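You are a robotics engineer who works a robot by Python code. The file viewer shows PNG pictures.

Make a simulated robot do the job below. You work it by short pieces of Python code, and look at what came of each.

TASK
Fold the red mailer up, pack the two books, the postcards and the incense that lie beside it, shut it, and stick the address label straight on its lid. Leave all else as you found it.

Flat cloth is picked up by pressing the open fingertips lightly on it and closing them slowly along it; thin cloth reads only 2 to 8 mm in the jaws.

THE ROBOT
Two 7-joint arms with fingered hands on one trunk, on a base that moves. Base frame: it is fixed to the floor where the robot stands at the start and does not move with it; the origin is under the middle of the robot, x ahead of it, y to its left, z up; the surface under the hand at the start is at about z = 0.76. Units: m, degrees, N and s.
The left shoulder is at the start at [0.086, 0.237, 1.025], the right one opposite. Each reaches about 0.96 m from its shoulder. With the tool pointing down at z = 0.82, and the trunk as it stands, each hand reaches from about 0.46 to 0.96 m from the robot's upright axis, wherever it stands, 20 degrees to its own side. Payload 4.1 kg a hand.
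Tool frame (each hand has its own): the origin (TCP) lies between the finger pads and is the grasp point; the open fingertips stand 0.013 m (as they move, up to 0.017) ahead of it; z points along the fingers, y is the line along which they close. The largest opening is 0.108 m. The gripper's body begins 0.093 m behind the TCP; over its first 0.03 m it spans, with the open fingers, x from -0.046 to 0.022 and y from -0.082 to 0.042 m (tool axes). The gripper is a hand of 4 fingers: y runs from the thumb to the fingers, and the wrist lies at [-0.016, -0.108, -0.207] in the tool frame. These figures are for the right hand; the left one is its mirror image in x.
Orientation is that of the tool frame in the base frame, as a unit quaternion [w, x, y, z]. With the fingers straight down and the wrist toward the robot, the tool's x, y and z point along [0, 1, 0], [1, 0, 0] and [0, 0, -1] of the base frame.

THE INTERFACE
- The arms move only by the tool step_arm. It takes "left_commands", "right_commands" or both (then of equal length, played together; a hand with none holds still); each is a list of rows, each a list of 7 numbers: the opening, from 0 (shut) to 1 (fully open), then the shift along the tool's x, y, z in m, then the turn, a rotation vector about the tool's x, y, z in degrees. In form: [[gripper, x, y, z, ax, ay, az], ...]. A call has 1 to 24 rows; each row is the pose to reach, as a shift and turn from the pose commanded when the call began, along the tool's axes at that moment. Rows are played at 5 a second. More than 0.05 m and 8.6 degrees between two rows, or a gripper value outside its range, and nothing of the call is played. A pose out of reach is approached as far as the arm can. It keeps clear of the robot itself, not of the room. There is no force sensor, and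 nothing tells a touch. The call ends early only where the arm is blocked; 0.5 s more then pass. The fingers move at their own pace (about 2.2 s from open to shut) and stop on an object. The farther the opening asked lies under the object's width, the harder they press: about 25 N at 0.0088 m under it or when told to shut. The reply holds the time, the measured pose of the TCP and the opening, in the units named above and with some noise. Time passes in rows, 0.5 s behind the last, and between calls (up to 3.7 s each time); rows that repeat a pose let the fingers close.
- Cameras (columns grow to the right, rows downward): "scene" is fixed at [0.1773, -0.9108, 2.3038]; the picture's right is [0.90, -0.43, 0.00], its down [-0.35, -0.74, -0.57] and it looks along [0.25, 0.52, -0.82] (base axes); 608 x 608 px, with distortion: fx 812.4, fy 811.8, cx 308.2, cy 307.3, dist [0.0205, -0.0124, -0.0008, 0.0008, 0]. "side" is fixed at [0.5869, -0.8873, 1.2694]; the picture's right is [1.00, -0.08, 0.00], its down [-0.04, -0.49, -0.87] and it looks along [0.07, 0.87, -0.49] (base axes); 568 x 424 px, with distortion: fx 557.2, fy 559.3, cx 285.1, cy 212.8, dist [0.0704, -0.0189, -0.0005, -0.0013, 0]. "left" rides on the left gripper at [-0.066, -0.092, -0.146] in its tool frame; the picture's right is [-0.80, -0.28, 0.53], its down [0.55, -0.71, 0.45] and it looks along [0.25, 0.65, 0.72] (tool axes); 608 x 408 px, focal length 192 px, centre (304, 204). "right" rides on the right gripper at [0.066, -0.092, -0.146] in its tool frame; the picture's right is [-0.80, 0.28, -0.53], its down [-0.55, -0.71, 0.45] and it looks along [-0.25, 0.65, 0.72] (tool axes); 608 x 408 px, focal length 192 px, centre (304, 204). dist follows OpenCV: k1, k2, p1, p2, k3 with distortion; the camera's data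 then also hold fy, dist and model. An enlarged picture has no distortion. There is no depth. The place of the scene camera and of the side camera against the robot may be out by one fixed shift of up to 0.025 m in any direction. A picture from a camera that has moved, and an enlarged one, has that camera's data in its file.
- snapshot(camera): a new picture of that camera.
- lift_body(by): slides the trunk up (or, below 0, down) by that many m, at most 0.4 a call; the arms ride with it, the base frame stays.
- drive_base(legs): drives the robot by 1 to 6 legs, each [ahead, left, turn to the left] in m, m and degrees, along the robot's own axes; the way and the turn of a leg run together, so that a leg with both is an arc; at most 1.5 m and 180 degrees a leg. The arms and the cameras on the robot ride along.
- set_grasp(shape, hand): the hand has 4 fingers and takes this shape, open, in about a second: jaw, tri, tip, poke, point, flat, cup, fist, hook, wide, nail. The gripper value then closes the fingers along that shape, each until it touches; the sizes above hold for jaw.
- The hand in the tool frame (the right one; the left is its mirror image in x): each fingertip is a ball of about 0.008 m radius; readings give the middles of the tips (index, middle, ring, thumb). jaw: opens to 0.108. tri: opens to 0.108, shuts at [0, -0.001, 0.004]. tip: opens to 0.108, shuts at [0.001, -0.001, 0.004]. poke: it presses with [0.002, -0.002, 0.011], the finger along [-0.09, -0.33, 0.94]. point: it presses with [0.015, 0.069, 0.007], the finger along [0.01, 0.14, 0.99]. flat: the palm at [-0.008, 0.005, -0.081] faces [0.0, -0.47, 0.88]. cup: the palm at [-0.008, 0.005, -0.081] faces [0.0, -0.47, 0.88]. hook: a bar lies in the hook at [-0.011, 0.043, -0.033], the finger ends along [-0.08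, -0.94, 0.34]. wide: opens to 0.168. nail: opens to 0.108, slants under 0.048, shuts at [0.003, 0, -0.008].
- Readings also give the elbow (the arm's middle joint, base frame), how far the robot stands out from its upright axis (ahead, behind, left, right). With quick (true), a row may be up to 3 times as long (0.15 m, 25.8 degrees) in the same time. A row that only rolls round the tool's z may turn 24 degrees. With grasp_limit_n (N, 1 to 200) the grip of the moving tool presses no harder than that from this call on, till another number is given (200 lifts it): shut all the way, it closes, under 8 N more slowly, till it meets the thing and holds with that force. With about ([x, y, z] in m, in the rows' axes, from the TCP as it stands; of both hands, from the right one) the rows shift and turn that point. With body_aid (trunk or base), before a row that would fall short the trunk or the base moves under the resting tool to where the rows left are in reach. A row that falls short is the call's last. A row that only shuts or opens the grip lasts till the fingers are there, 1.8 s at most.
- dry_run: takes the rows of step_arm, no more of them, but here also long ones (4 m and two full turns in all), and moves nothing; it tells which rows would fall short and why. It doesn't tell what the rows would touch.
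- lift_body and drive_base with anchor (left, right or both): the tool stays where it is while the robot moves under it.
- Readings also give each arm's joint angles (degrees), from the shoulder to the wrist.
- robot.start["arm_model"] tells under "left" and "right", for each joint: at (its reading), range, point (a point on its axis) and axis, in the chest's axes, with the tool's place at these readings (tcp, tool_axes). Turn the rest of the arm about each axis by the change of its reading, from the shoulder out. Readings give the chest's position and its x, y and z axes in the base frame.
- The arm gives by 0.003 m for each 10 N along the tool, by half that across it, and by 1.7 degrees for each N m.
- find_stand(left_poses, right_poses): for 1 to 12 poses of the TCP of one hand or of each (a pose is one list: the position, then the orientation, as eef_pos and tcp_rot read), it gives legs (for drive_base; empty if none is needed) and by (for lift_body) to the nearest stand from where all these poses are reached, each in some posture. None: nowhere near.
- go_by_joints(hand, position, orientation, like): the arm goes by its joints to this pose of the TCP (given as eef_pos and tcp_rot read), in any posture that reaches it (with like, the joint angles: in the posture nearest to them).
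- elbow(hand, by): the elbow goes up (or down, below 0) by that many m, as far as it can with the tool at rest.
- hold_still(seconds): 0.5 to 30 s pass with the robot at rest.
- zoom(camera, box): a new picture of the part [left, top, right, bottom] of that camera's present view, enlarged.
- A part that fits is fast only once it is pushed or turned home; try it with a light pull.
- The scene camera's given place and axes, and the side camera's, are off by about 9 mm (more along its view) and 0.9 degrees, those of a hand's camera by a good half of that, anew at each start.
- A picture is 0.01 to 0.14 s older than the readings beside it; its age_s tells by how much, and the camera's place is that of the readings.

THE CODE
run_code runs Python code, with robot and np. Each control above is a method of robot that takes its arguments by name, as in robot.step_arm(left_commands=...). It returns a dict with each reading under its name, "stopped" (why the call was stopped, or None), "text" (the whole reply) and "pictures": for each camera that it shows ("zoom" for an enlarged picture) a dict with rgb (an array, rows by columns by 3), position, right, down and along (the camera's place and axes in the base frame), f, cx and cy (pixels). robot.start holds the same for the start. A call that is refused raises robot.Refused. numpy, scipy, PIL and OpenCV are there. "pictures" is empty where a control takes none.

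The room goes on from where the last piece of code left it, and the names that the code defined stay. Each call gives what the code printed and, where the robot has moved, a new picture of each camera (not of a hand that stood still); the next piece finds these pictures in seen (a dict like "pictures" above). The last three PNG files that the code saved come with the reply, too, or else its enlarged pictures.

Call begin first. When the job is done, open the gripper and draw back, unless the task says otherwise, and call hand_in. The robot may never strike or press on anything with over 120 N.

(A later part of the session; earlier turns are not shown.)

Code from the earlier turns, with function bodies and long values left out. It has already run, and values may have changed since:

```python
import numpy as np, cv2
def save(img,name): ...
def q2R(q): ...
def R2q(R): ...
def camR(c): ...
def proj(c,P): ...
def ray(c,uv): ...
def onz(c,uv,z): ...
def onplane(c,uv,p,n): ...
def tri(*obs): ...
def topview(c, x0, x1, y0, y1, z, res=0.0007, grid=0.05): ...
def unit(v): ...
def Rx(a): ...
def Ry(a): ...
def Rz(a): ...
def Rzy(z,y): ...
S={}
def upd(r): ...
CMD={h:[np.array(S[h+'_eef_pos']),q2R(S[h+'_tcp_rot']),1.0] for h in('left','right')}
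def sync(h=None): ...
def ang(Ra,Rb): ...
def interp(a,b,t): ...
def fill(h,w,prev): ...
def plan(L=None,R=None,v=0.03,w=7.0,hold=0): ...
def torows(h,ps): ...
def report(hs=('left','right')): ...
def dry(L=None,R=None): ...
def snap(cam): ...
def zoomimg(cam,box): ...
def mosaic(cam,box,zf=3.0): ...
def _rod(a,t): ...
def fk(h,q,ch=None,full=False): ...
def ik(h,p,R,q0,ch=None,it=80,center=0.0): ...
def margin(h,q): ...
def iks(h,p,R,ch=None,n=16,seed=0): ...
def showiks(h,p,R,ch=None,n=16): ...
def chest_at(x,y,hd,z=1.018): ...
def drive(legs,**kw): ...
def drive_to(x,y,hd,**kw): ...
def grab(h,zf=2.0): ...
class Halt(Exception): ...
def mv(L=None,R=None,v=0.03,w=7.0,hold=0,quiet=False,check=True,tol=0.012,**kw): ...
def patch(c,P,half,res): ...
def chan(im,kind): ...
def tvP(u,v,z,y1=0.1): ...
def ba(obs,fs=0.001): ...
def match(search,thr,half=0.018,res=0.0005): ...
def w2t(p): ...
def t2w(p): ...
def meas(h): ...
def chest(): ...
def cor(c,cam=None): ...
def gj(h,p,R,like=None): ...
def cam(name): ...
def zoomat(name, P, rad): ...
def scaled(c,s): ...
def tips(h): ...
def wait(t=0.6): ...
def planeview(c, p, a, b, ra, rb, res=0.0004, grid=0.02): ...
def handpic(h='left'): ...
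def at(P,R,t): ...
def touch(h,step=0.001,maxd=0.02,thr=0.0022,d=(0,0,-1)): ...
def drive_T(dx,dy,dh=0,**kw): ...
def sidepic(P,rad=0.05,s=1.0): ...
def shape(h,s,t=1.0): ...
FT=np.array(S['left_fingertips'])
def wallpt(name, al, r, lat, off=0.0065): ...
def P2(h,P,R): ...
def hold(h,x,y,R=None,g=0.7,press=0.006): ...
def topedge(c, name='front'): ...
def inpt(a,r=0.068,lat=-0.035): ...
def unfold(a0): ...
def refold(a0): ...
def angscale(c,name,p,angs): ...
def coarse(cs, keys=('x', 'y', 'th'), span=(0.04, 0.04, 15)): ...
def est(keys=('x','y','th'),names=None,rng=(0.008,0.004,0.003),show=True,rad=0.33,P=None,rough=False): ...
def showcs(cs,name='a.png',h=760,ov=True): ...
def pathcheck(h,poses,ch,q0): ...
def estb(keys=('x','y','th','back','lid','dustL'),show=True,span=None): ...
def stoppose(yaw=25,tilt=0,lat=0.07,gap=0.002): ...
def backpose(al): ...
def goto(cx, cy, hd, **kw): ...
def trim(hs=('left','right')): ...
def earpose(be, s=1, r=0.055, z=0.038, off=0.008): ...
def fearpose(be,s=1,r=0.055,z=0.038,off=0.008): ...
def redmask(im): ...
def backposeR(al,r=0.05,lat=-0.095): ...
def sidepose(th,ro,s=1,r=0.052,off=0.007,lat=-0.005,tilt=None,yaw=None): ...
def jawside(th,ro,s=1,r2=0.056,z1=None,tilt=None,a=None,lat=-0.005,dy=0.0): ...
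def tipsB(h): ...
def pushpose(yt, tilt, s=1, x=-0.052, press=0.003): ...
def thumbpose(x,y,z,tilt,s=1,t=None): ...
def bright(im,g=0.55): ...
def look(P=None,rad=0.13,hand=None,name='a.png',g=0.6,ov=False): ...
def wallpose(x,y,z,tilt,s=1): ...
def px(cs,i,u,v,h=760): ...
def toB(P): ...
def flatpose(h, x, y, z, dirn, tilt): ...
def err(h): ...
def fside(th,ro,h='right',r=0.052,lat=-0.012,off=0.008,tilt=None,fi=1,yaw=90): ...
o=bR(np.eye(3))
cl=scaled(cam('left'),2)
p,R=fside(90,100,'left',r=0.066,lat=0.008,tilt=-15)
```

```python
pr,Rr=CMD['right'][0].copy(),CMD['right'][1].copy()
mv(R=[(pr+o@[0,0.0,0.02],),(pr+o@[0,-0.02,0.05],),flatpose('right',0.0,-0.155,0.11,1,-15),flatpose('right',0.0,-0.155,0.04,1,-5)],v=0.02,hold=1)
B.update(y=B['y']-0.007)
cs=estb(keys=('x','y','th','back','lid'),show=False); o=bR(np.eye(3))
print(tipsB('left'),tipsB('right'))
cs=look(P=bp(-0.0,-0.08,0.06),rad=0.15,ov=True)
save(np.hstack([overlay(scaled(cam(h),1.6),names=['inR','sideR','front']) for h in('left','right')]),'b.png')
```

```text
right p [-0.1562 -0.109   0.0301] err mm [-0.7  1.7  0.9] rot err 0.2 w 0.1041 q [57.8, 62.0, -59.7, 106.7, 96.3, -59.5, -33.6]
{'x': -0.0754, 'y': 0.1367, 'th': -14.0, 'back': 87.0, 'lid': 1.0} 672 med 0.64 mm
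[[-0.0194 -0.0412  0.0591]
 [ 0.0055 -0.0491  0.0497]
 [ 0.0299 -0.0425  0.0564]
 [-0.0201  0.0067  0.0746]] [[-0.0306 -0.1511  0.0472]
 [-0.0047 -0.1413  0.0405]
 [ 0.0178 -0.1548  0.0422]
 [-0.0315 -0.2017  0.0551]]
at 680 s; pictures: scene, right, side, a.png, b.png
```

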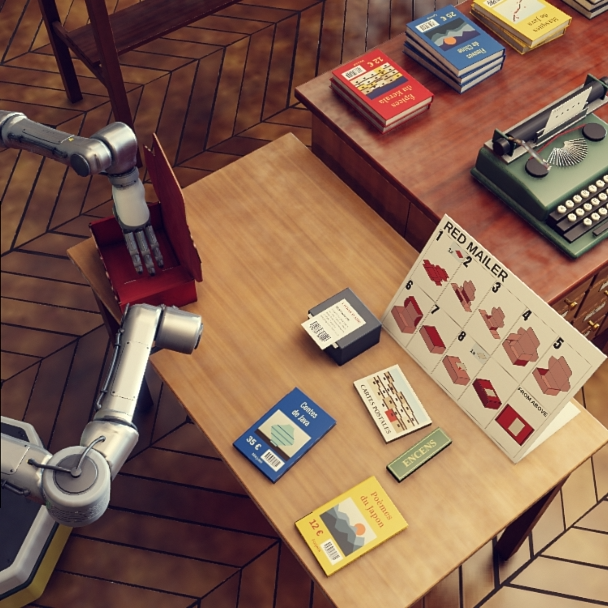

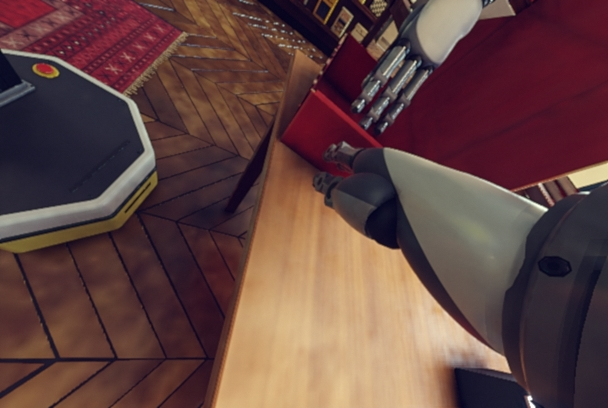

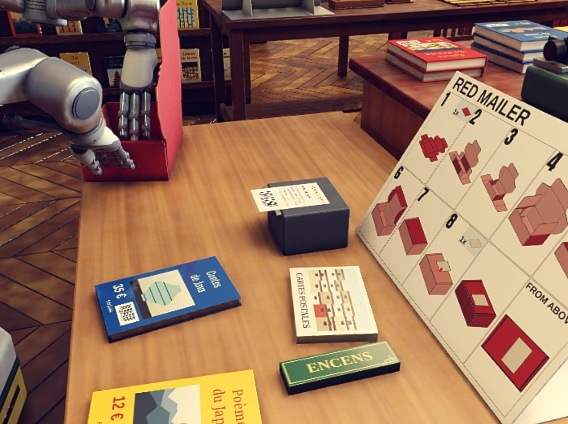

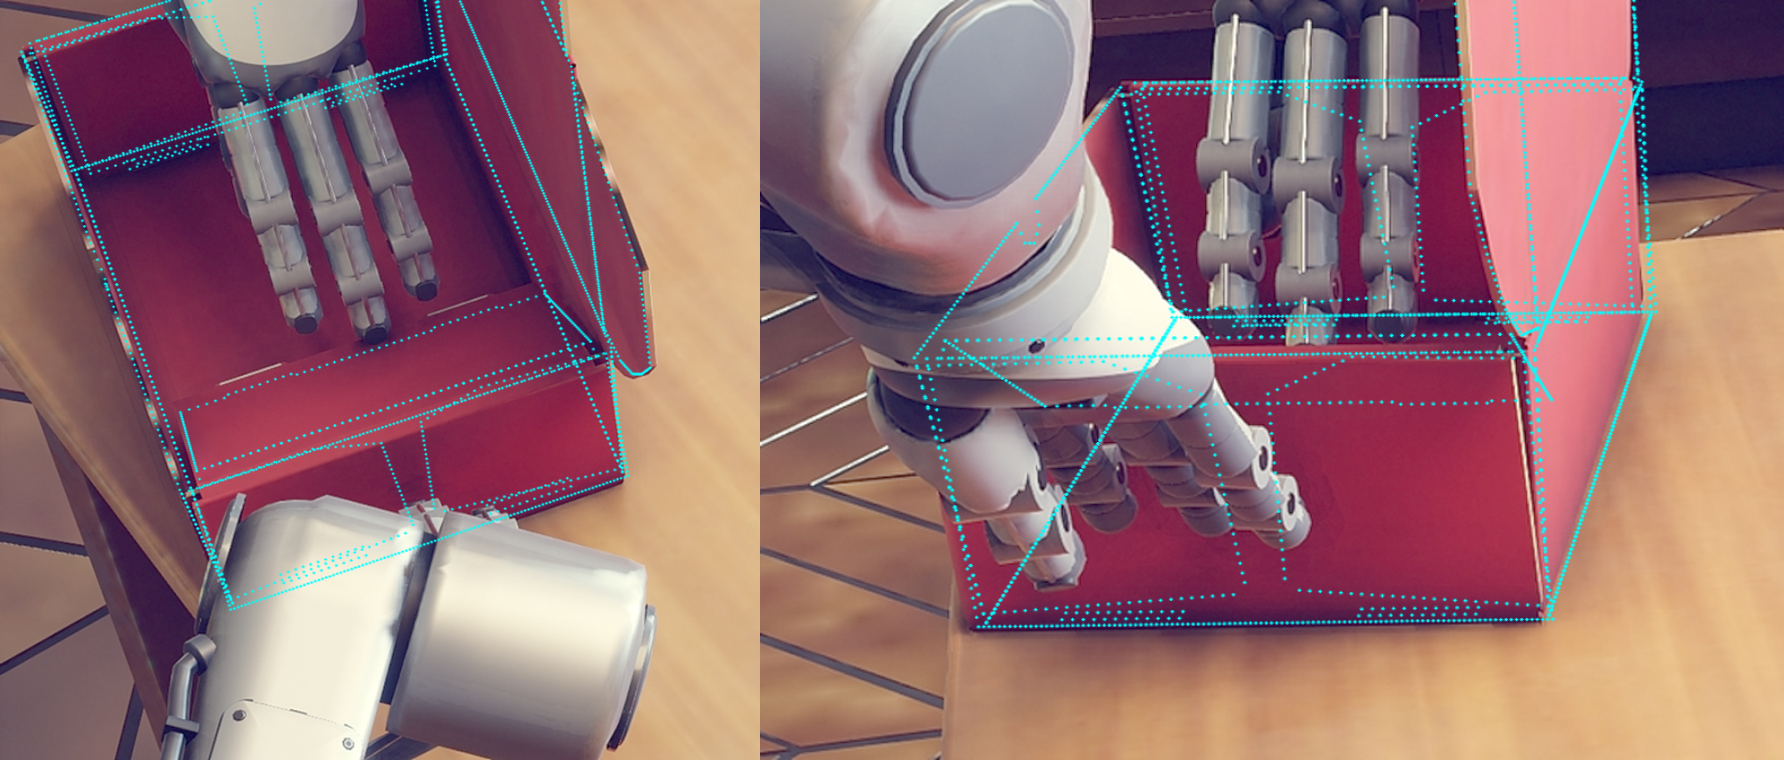

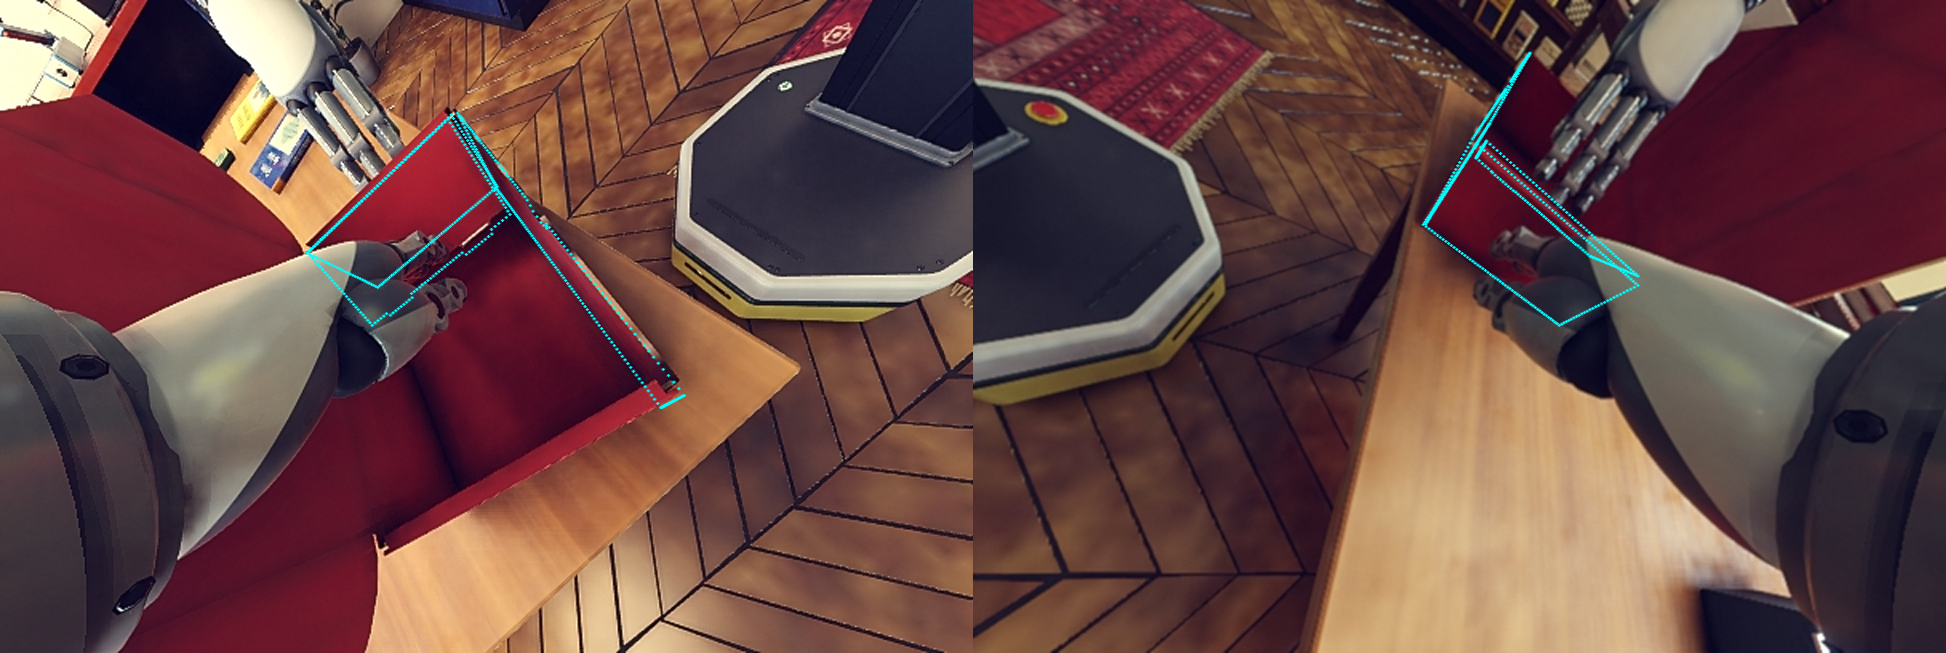

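```python
mv(R=[flatpose('right',0.006,-0.131,0.037,1,-5)],v=0.006,hold=1,quiet=True)
mv(L=[fside(90,r,'left',r=rr,lat=0.006,tilt=t) for r,rr,t in[(128,0.069,-15),(136,0.066,-14),(144,0.065,-12),(152,0.064,-10),(160,0.064,-8),(165,0.064,-8)]],v=0.005,hold=2,quiet=True)
def st(): print(err('left'),err('right'),tipsB('left')[:3].round(3).tolist(),tipsB('right')[:3].round(3).tolist())
st(); print(toB(CMD['left'][0]+CMD['left'][1]@np.array(FT[1])))
cs=look(P=bp(-0.0,-0.08,0.06),rad=0.15,ov=False)
save(bright(scaled(zoomat('left',bp(-0.03,-0.1,0.03),0.09),1.6)['rgb']),'b.png')
```

```text
[-0.2  1.3  0.2] [ 0.8 -2.2  0.5] [[-0.018, -0.081, 0.034], [0.006, -0.089, 0.025], [0.031, -0.081, 0.032]] [[-0.018, -0.141, 0.044], [0.007, -0.133, 0.035], [0.03, -0.144, 0.039]]
[ 0.006  -0.0898  0.0256]
at 685 s; pictures: scene, right, left, side, a.png, b.png
```

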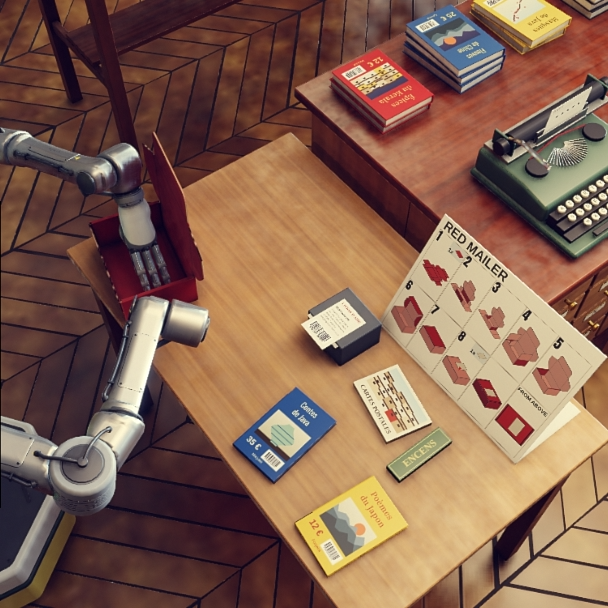

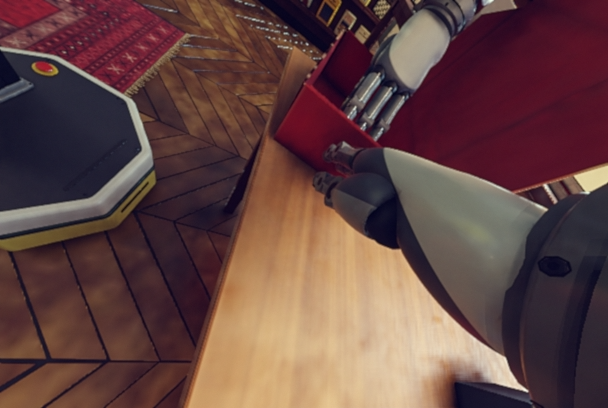

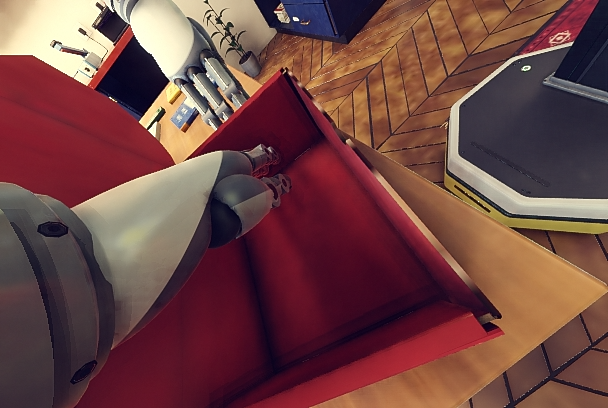

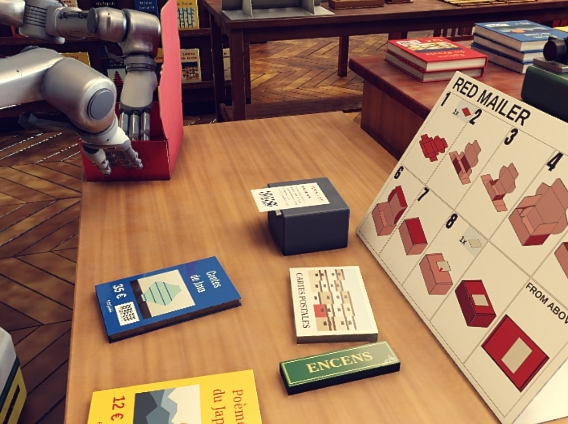

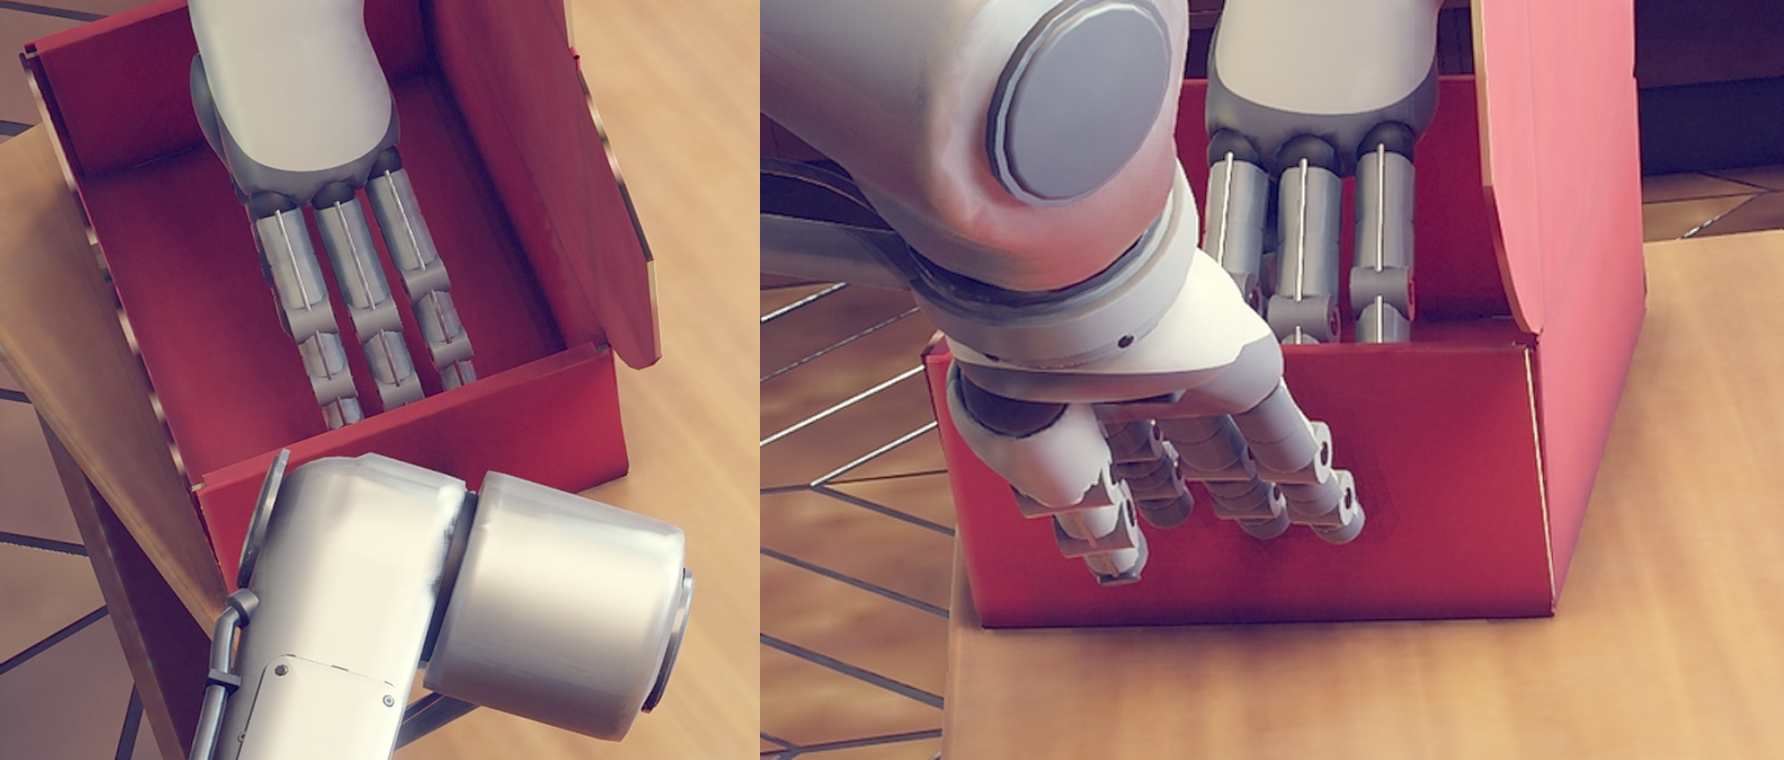

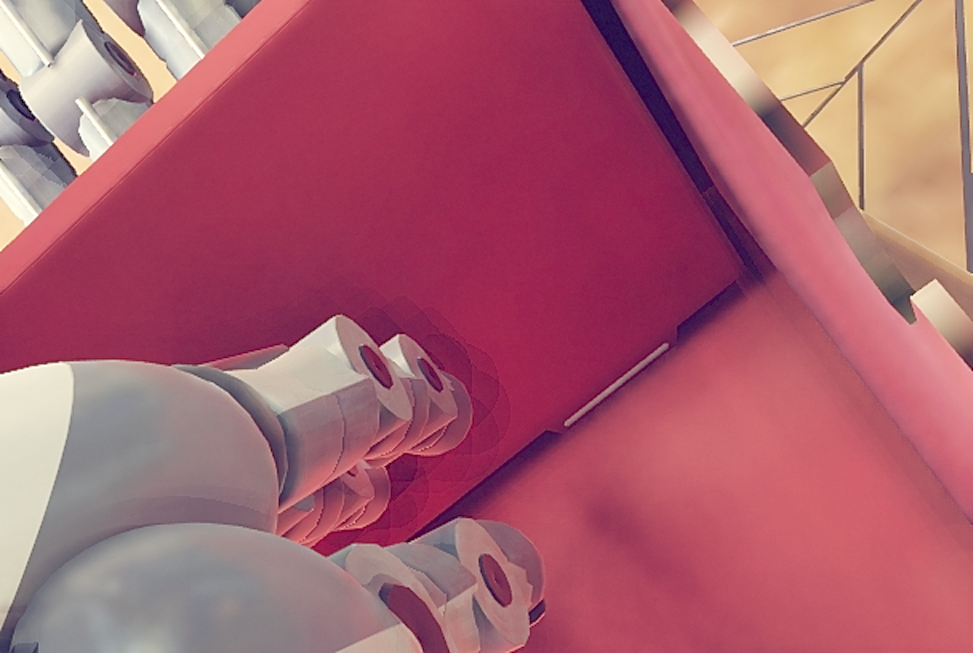

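```python
for y,z in ((0.096,0.026),(0.101,0.027),(0.106,0.028),(0.110,0.028),(0.114,0.028),(0.117,0.028)):
    mv(L=[flatpose('left',0.006,-y,z,-1,-8)],v=0.002,hold=2,quiet=True)
    print(y,err('left'),err('right'),tipsB('left')[1],tipsB('right')[1],'gap %.4f'%(tipsB('left')[1,1]-tipsB('right')[1,1]))
    if abs(err('left')[1])>9: break
cs=look(P=bp(-0.0,-0.08,0.06),rad=0.15,ov=False)
save(bright(scaled(zoomat('left',bp(-0.03,-0.11,0.03),0.09),1.6)['rgb']),'b.png')
```

```text
0.096 [0.1 2.9 0.3] [ 1.1 -2.9  0.7] [ 0.0071 -0.091   0.0251] [ 0.008  -0.1345  0.0401] gap 0.0436
0.101 [ 0.1  5.6 -0.6] [ 1.7 -2.6  2. ] [ 0.0069 -0.0942  0.0245] [ 0.007  -0.136   0.0367] gap 0.0418
0.106 [ 0.9  7.3 -2.4] [ 1.6 -5.3  0.5] [ 0.009  -0.0986  0.0242] [ 0.0093 -0.1372  0.0363] gap 0.0386
0.11 [ 0.5  5.1 -1.2] [-0.6 -4.2  0.2] [ 0.0072 -0.1088  0.0284] [ 0.0053 -0.1349  0.0399] gap 0.0261
0.114 [ 0.4  4.7 -0.4] [ 1.4 -4.1  1. ] [ 0.0077 -0.111   0.0288] [ 0.0077 -0.1364  0.0382] gap 0.0254
0.117 [0.4 5.8 1.2] [ 0.5 -4.9  0.3] [ 0.007  -0.1106  0.0293] [ 0.0062 -0.1365  0.0353] gap 0.0259
at 694 s; pictures: scene, right, left, side, a.png, b.png
```

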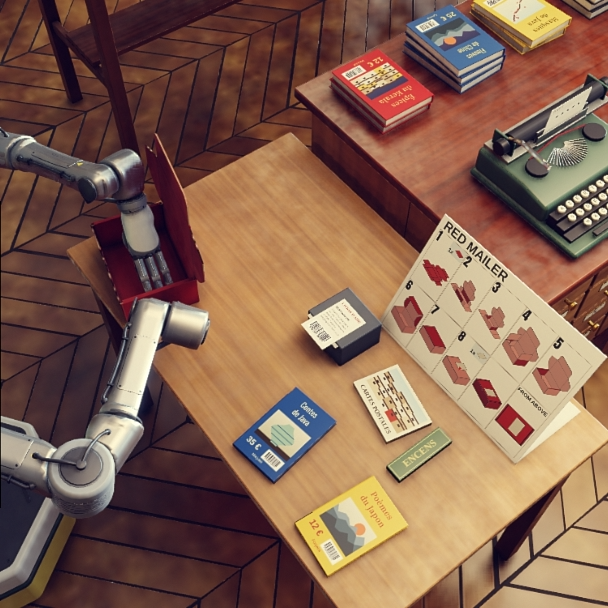

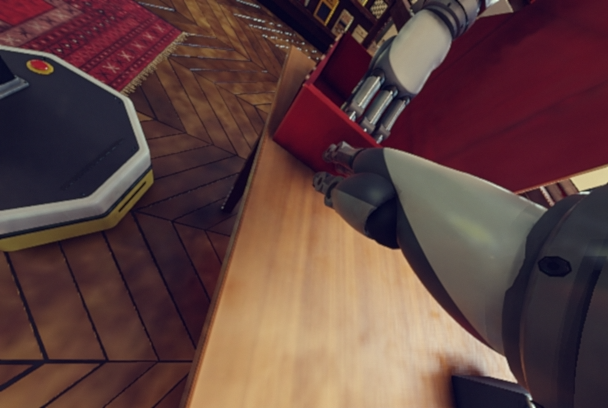

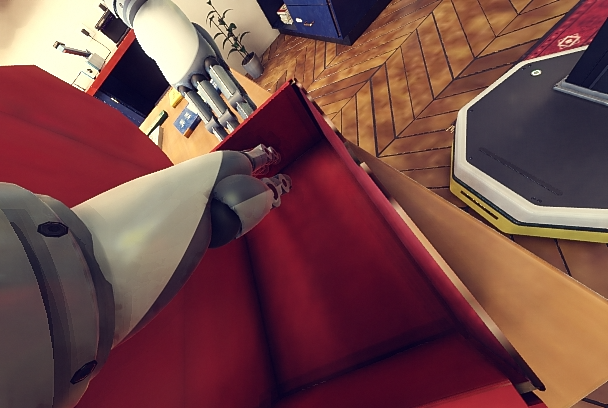

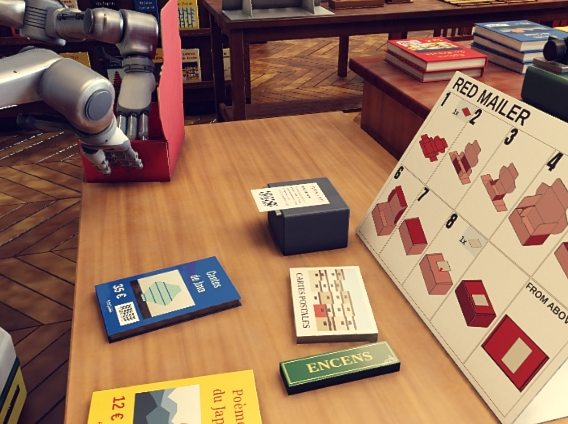

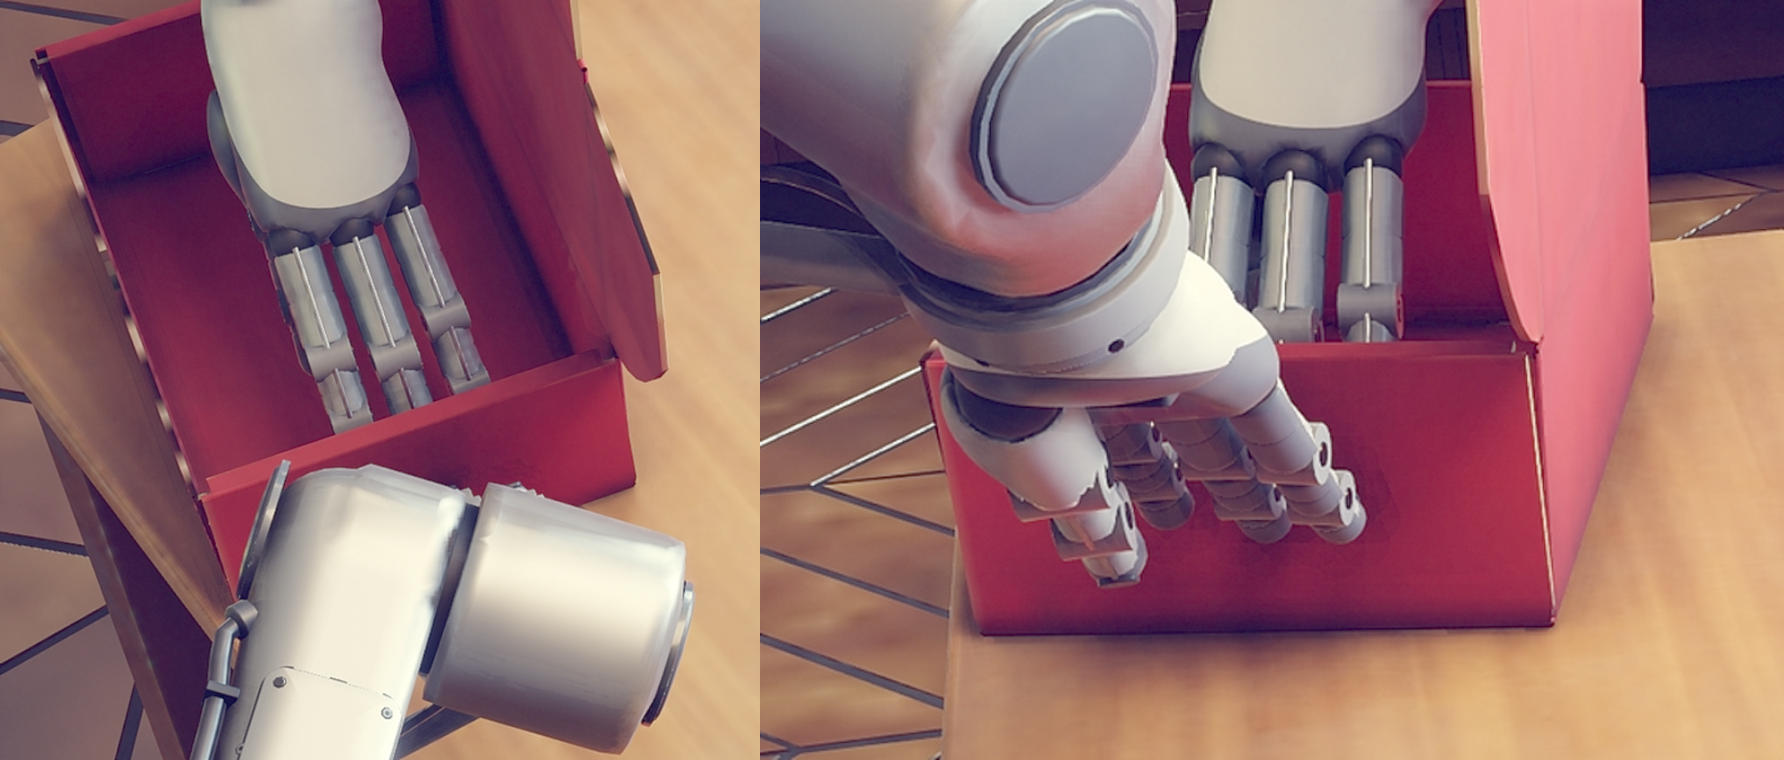

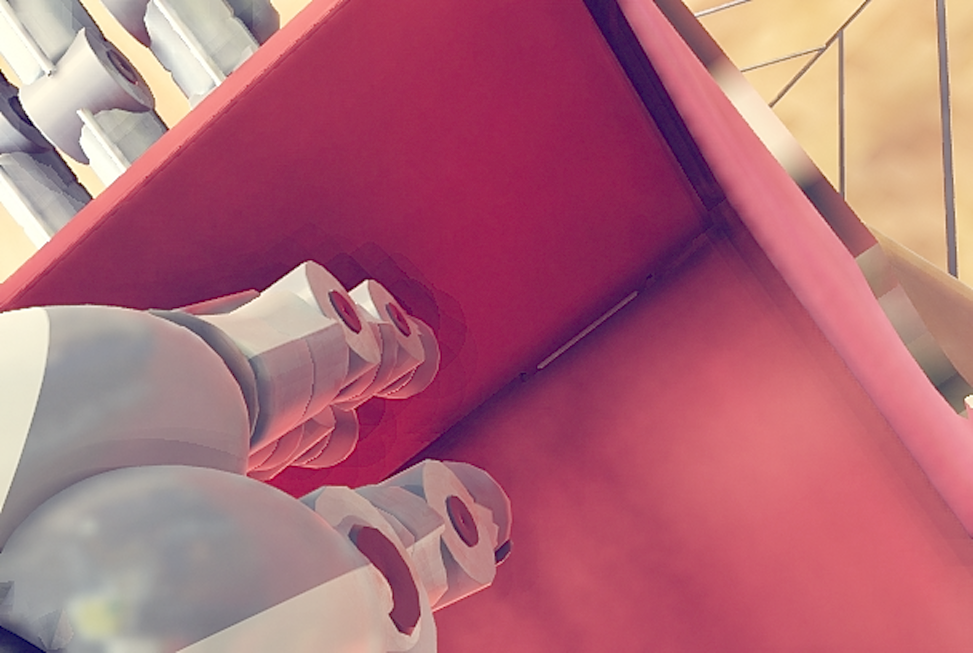

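```python
mv(L=[flatpose('left',0.006,-0.106,0.029,-1,-8),flatpose('left',0.006,-0.088,0.033,-1,-8)],R=[flatpose('right',0.006,-0.138,0.037,1,-5),flatpose('right',0.006,-0.152,0.04,1,-5)],v=0.004,quiet=True)
mv(L=[flatpose('left',0.0,-0.05,0.07,-1,-8),flatpose('left',-0.02,0.0,0.13,-1,-8)],R=[flatpose('right',0.0,-0.17,0.08,1,-5),flatpose('right',-0.12,-0.2,0.15,1,-5)],v=0.025,hold=1)
B.update(spineR=90,inR=90)
cs=estb(keys=('x','y','th','back','lid','front','dustL','dustR'))
save(np.hstack([bright(scaled(zoomat('left',bp(-0.0,-0.11,0.03),0.12),1.5)['rgb']),bright(scaled(zoomat('right',bp(0.0,0.11,0.03),0.12),1.5)['rgb'])]),'b.png')
```

```text
left p [-0.0781  0.2569  0.1256] err mm [-0.5  1.2  0.4] rot err 0.3 w 0.1036 q [63.5, 50.7, -45.8, 100.0, 98.2, -83.1, -38.1]
  right p [-0.2785 -0.1362  0.1403] err mm [0.4 0.4 1.1] rot err 0.1 w 0.1041 q [56.9, 83.7, -50.4, 130.5, 108.0, -60.4, -27.9]
{'x': -0.0725, 'y': 0.1369, 'th': -13.9, 'back': 86.8, 'lid': 1.5, 'front': 86.9, 'dustL': 15.0, 'dustR': 0.5} 918 med 0.74 mm
at 698 s; pictures: scene, right, left, side, a.png, b.png
```

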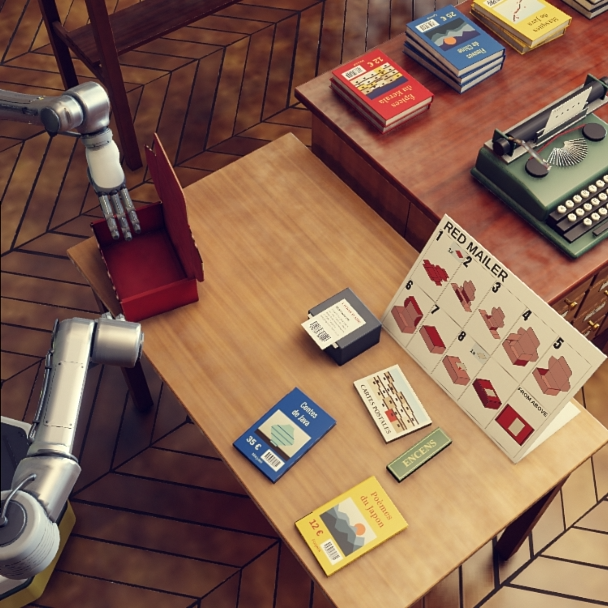

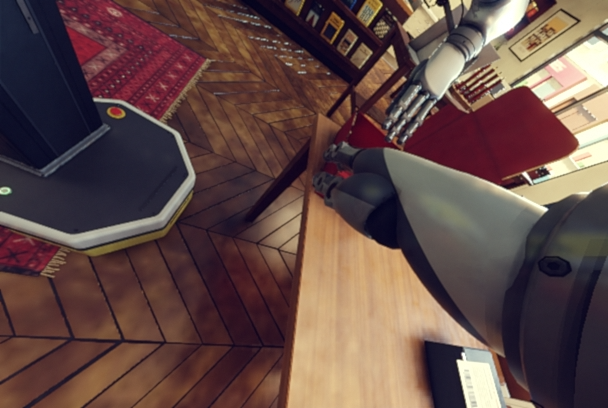

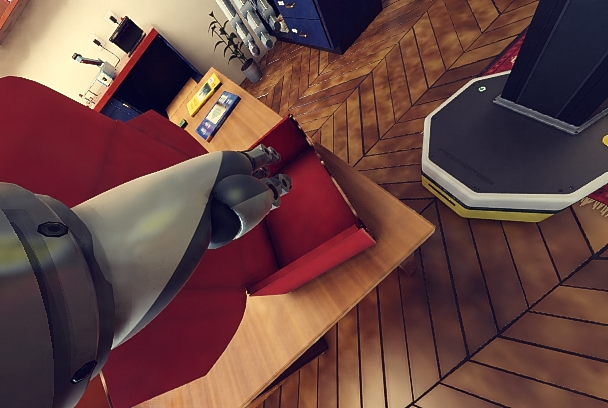

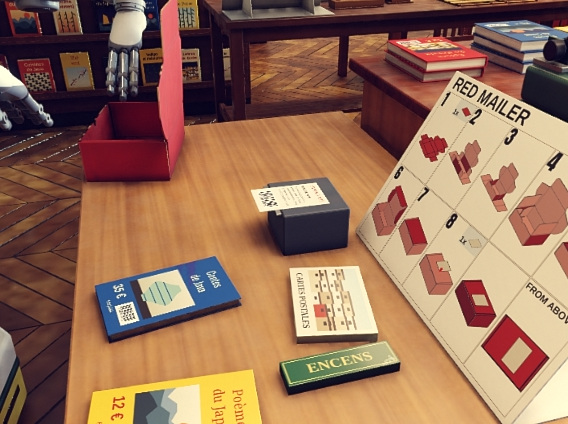

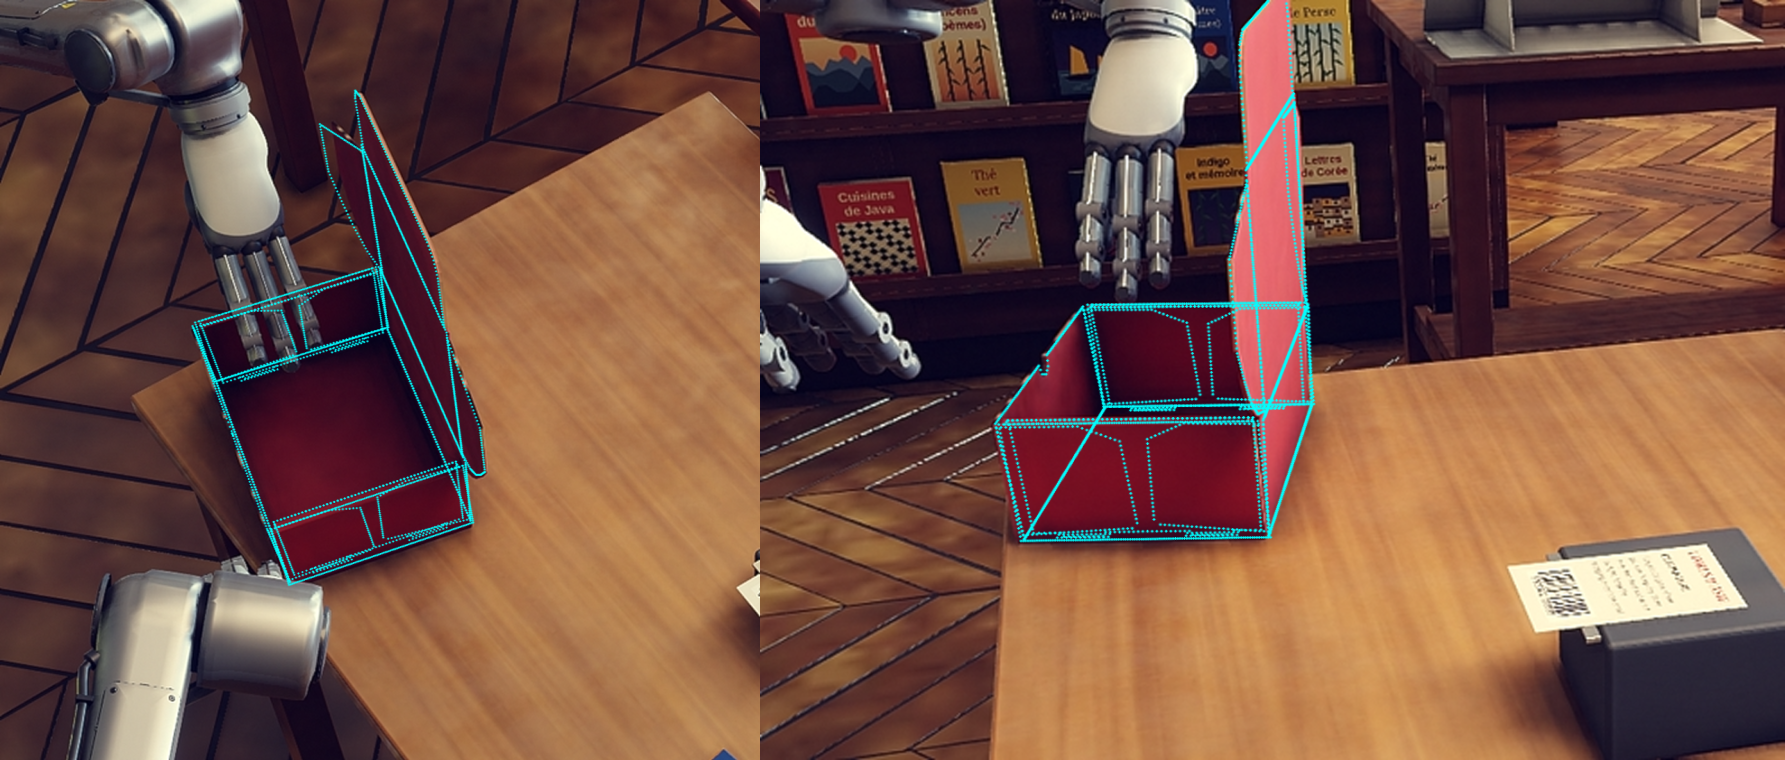

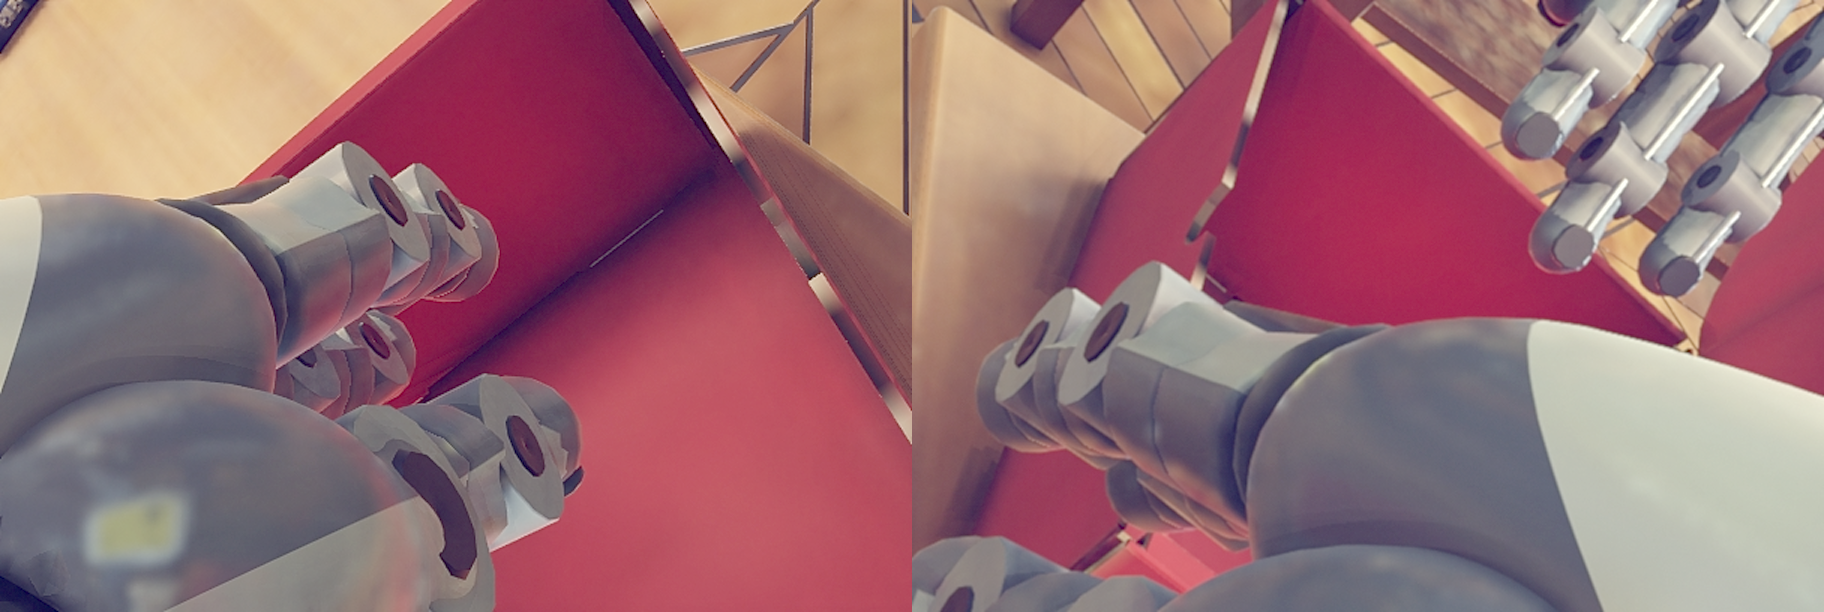

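```python
IT={'blue':[-0.06,-0.39,0.01],'yellow':[-0.075,-0.62,0.01],'post':[0.15,-0.47,0.01],'inc':[0.12,-0.59,0.01]}
ZS={n:[zoomat('scene',P,0.135),zoomat('side',P,0.135)] for n,P in IT.items()}
def grid(im,step=50):
    im=im.copy()
    for x in range(0,im.shape[1],step): cv2.line(im,(x,0),(x,6),(0,255,0),1); cv2.putText(im,str(x),(x+2,16),0,0.35,(0,255,0),1)
    for y in range(0,im.shape[0],step): cv2.line(im,(0,y),(6,y),(0,255,0),1); cv2.putText(im,str(y),(8,y+4),0,0.35,(0,255,0),1)
    return im
showcs(ZS['blue'],'a.png',h=800,ov=False); showcs(ZS['yellow'],'b.png',h=800,ov=False); showcs(ZS['post'],'c.png',h=800,ov=False)
```

```text
at 698 s; pictures: a.png, b.png, c.png
```

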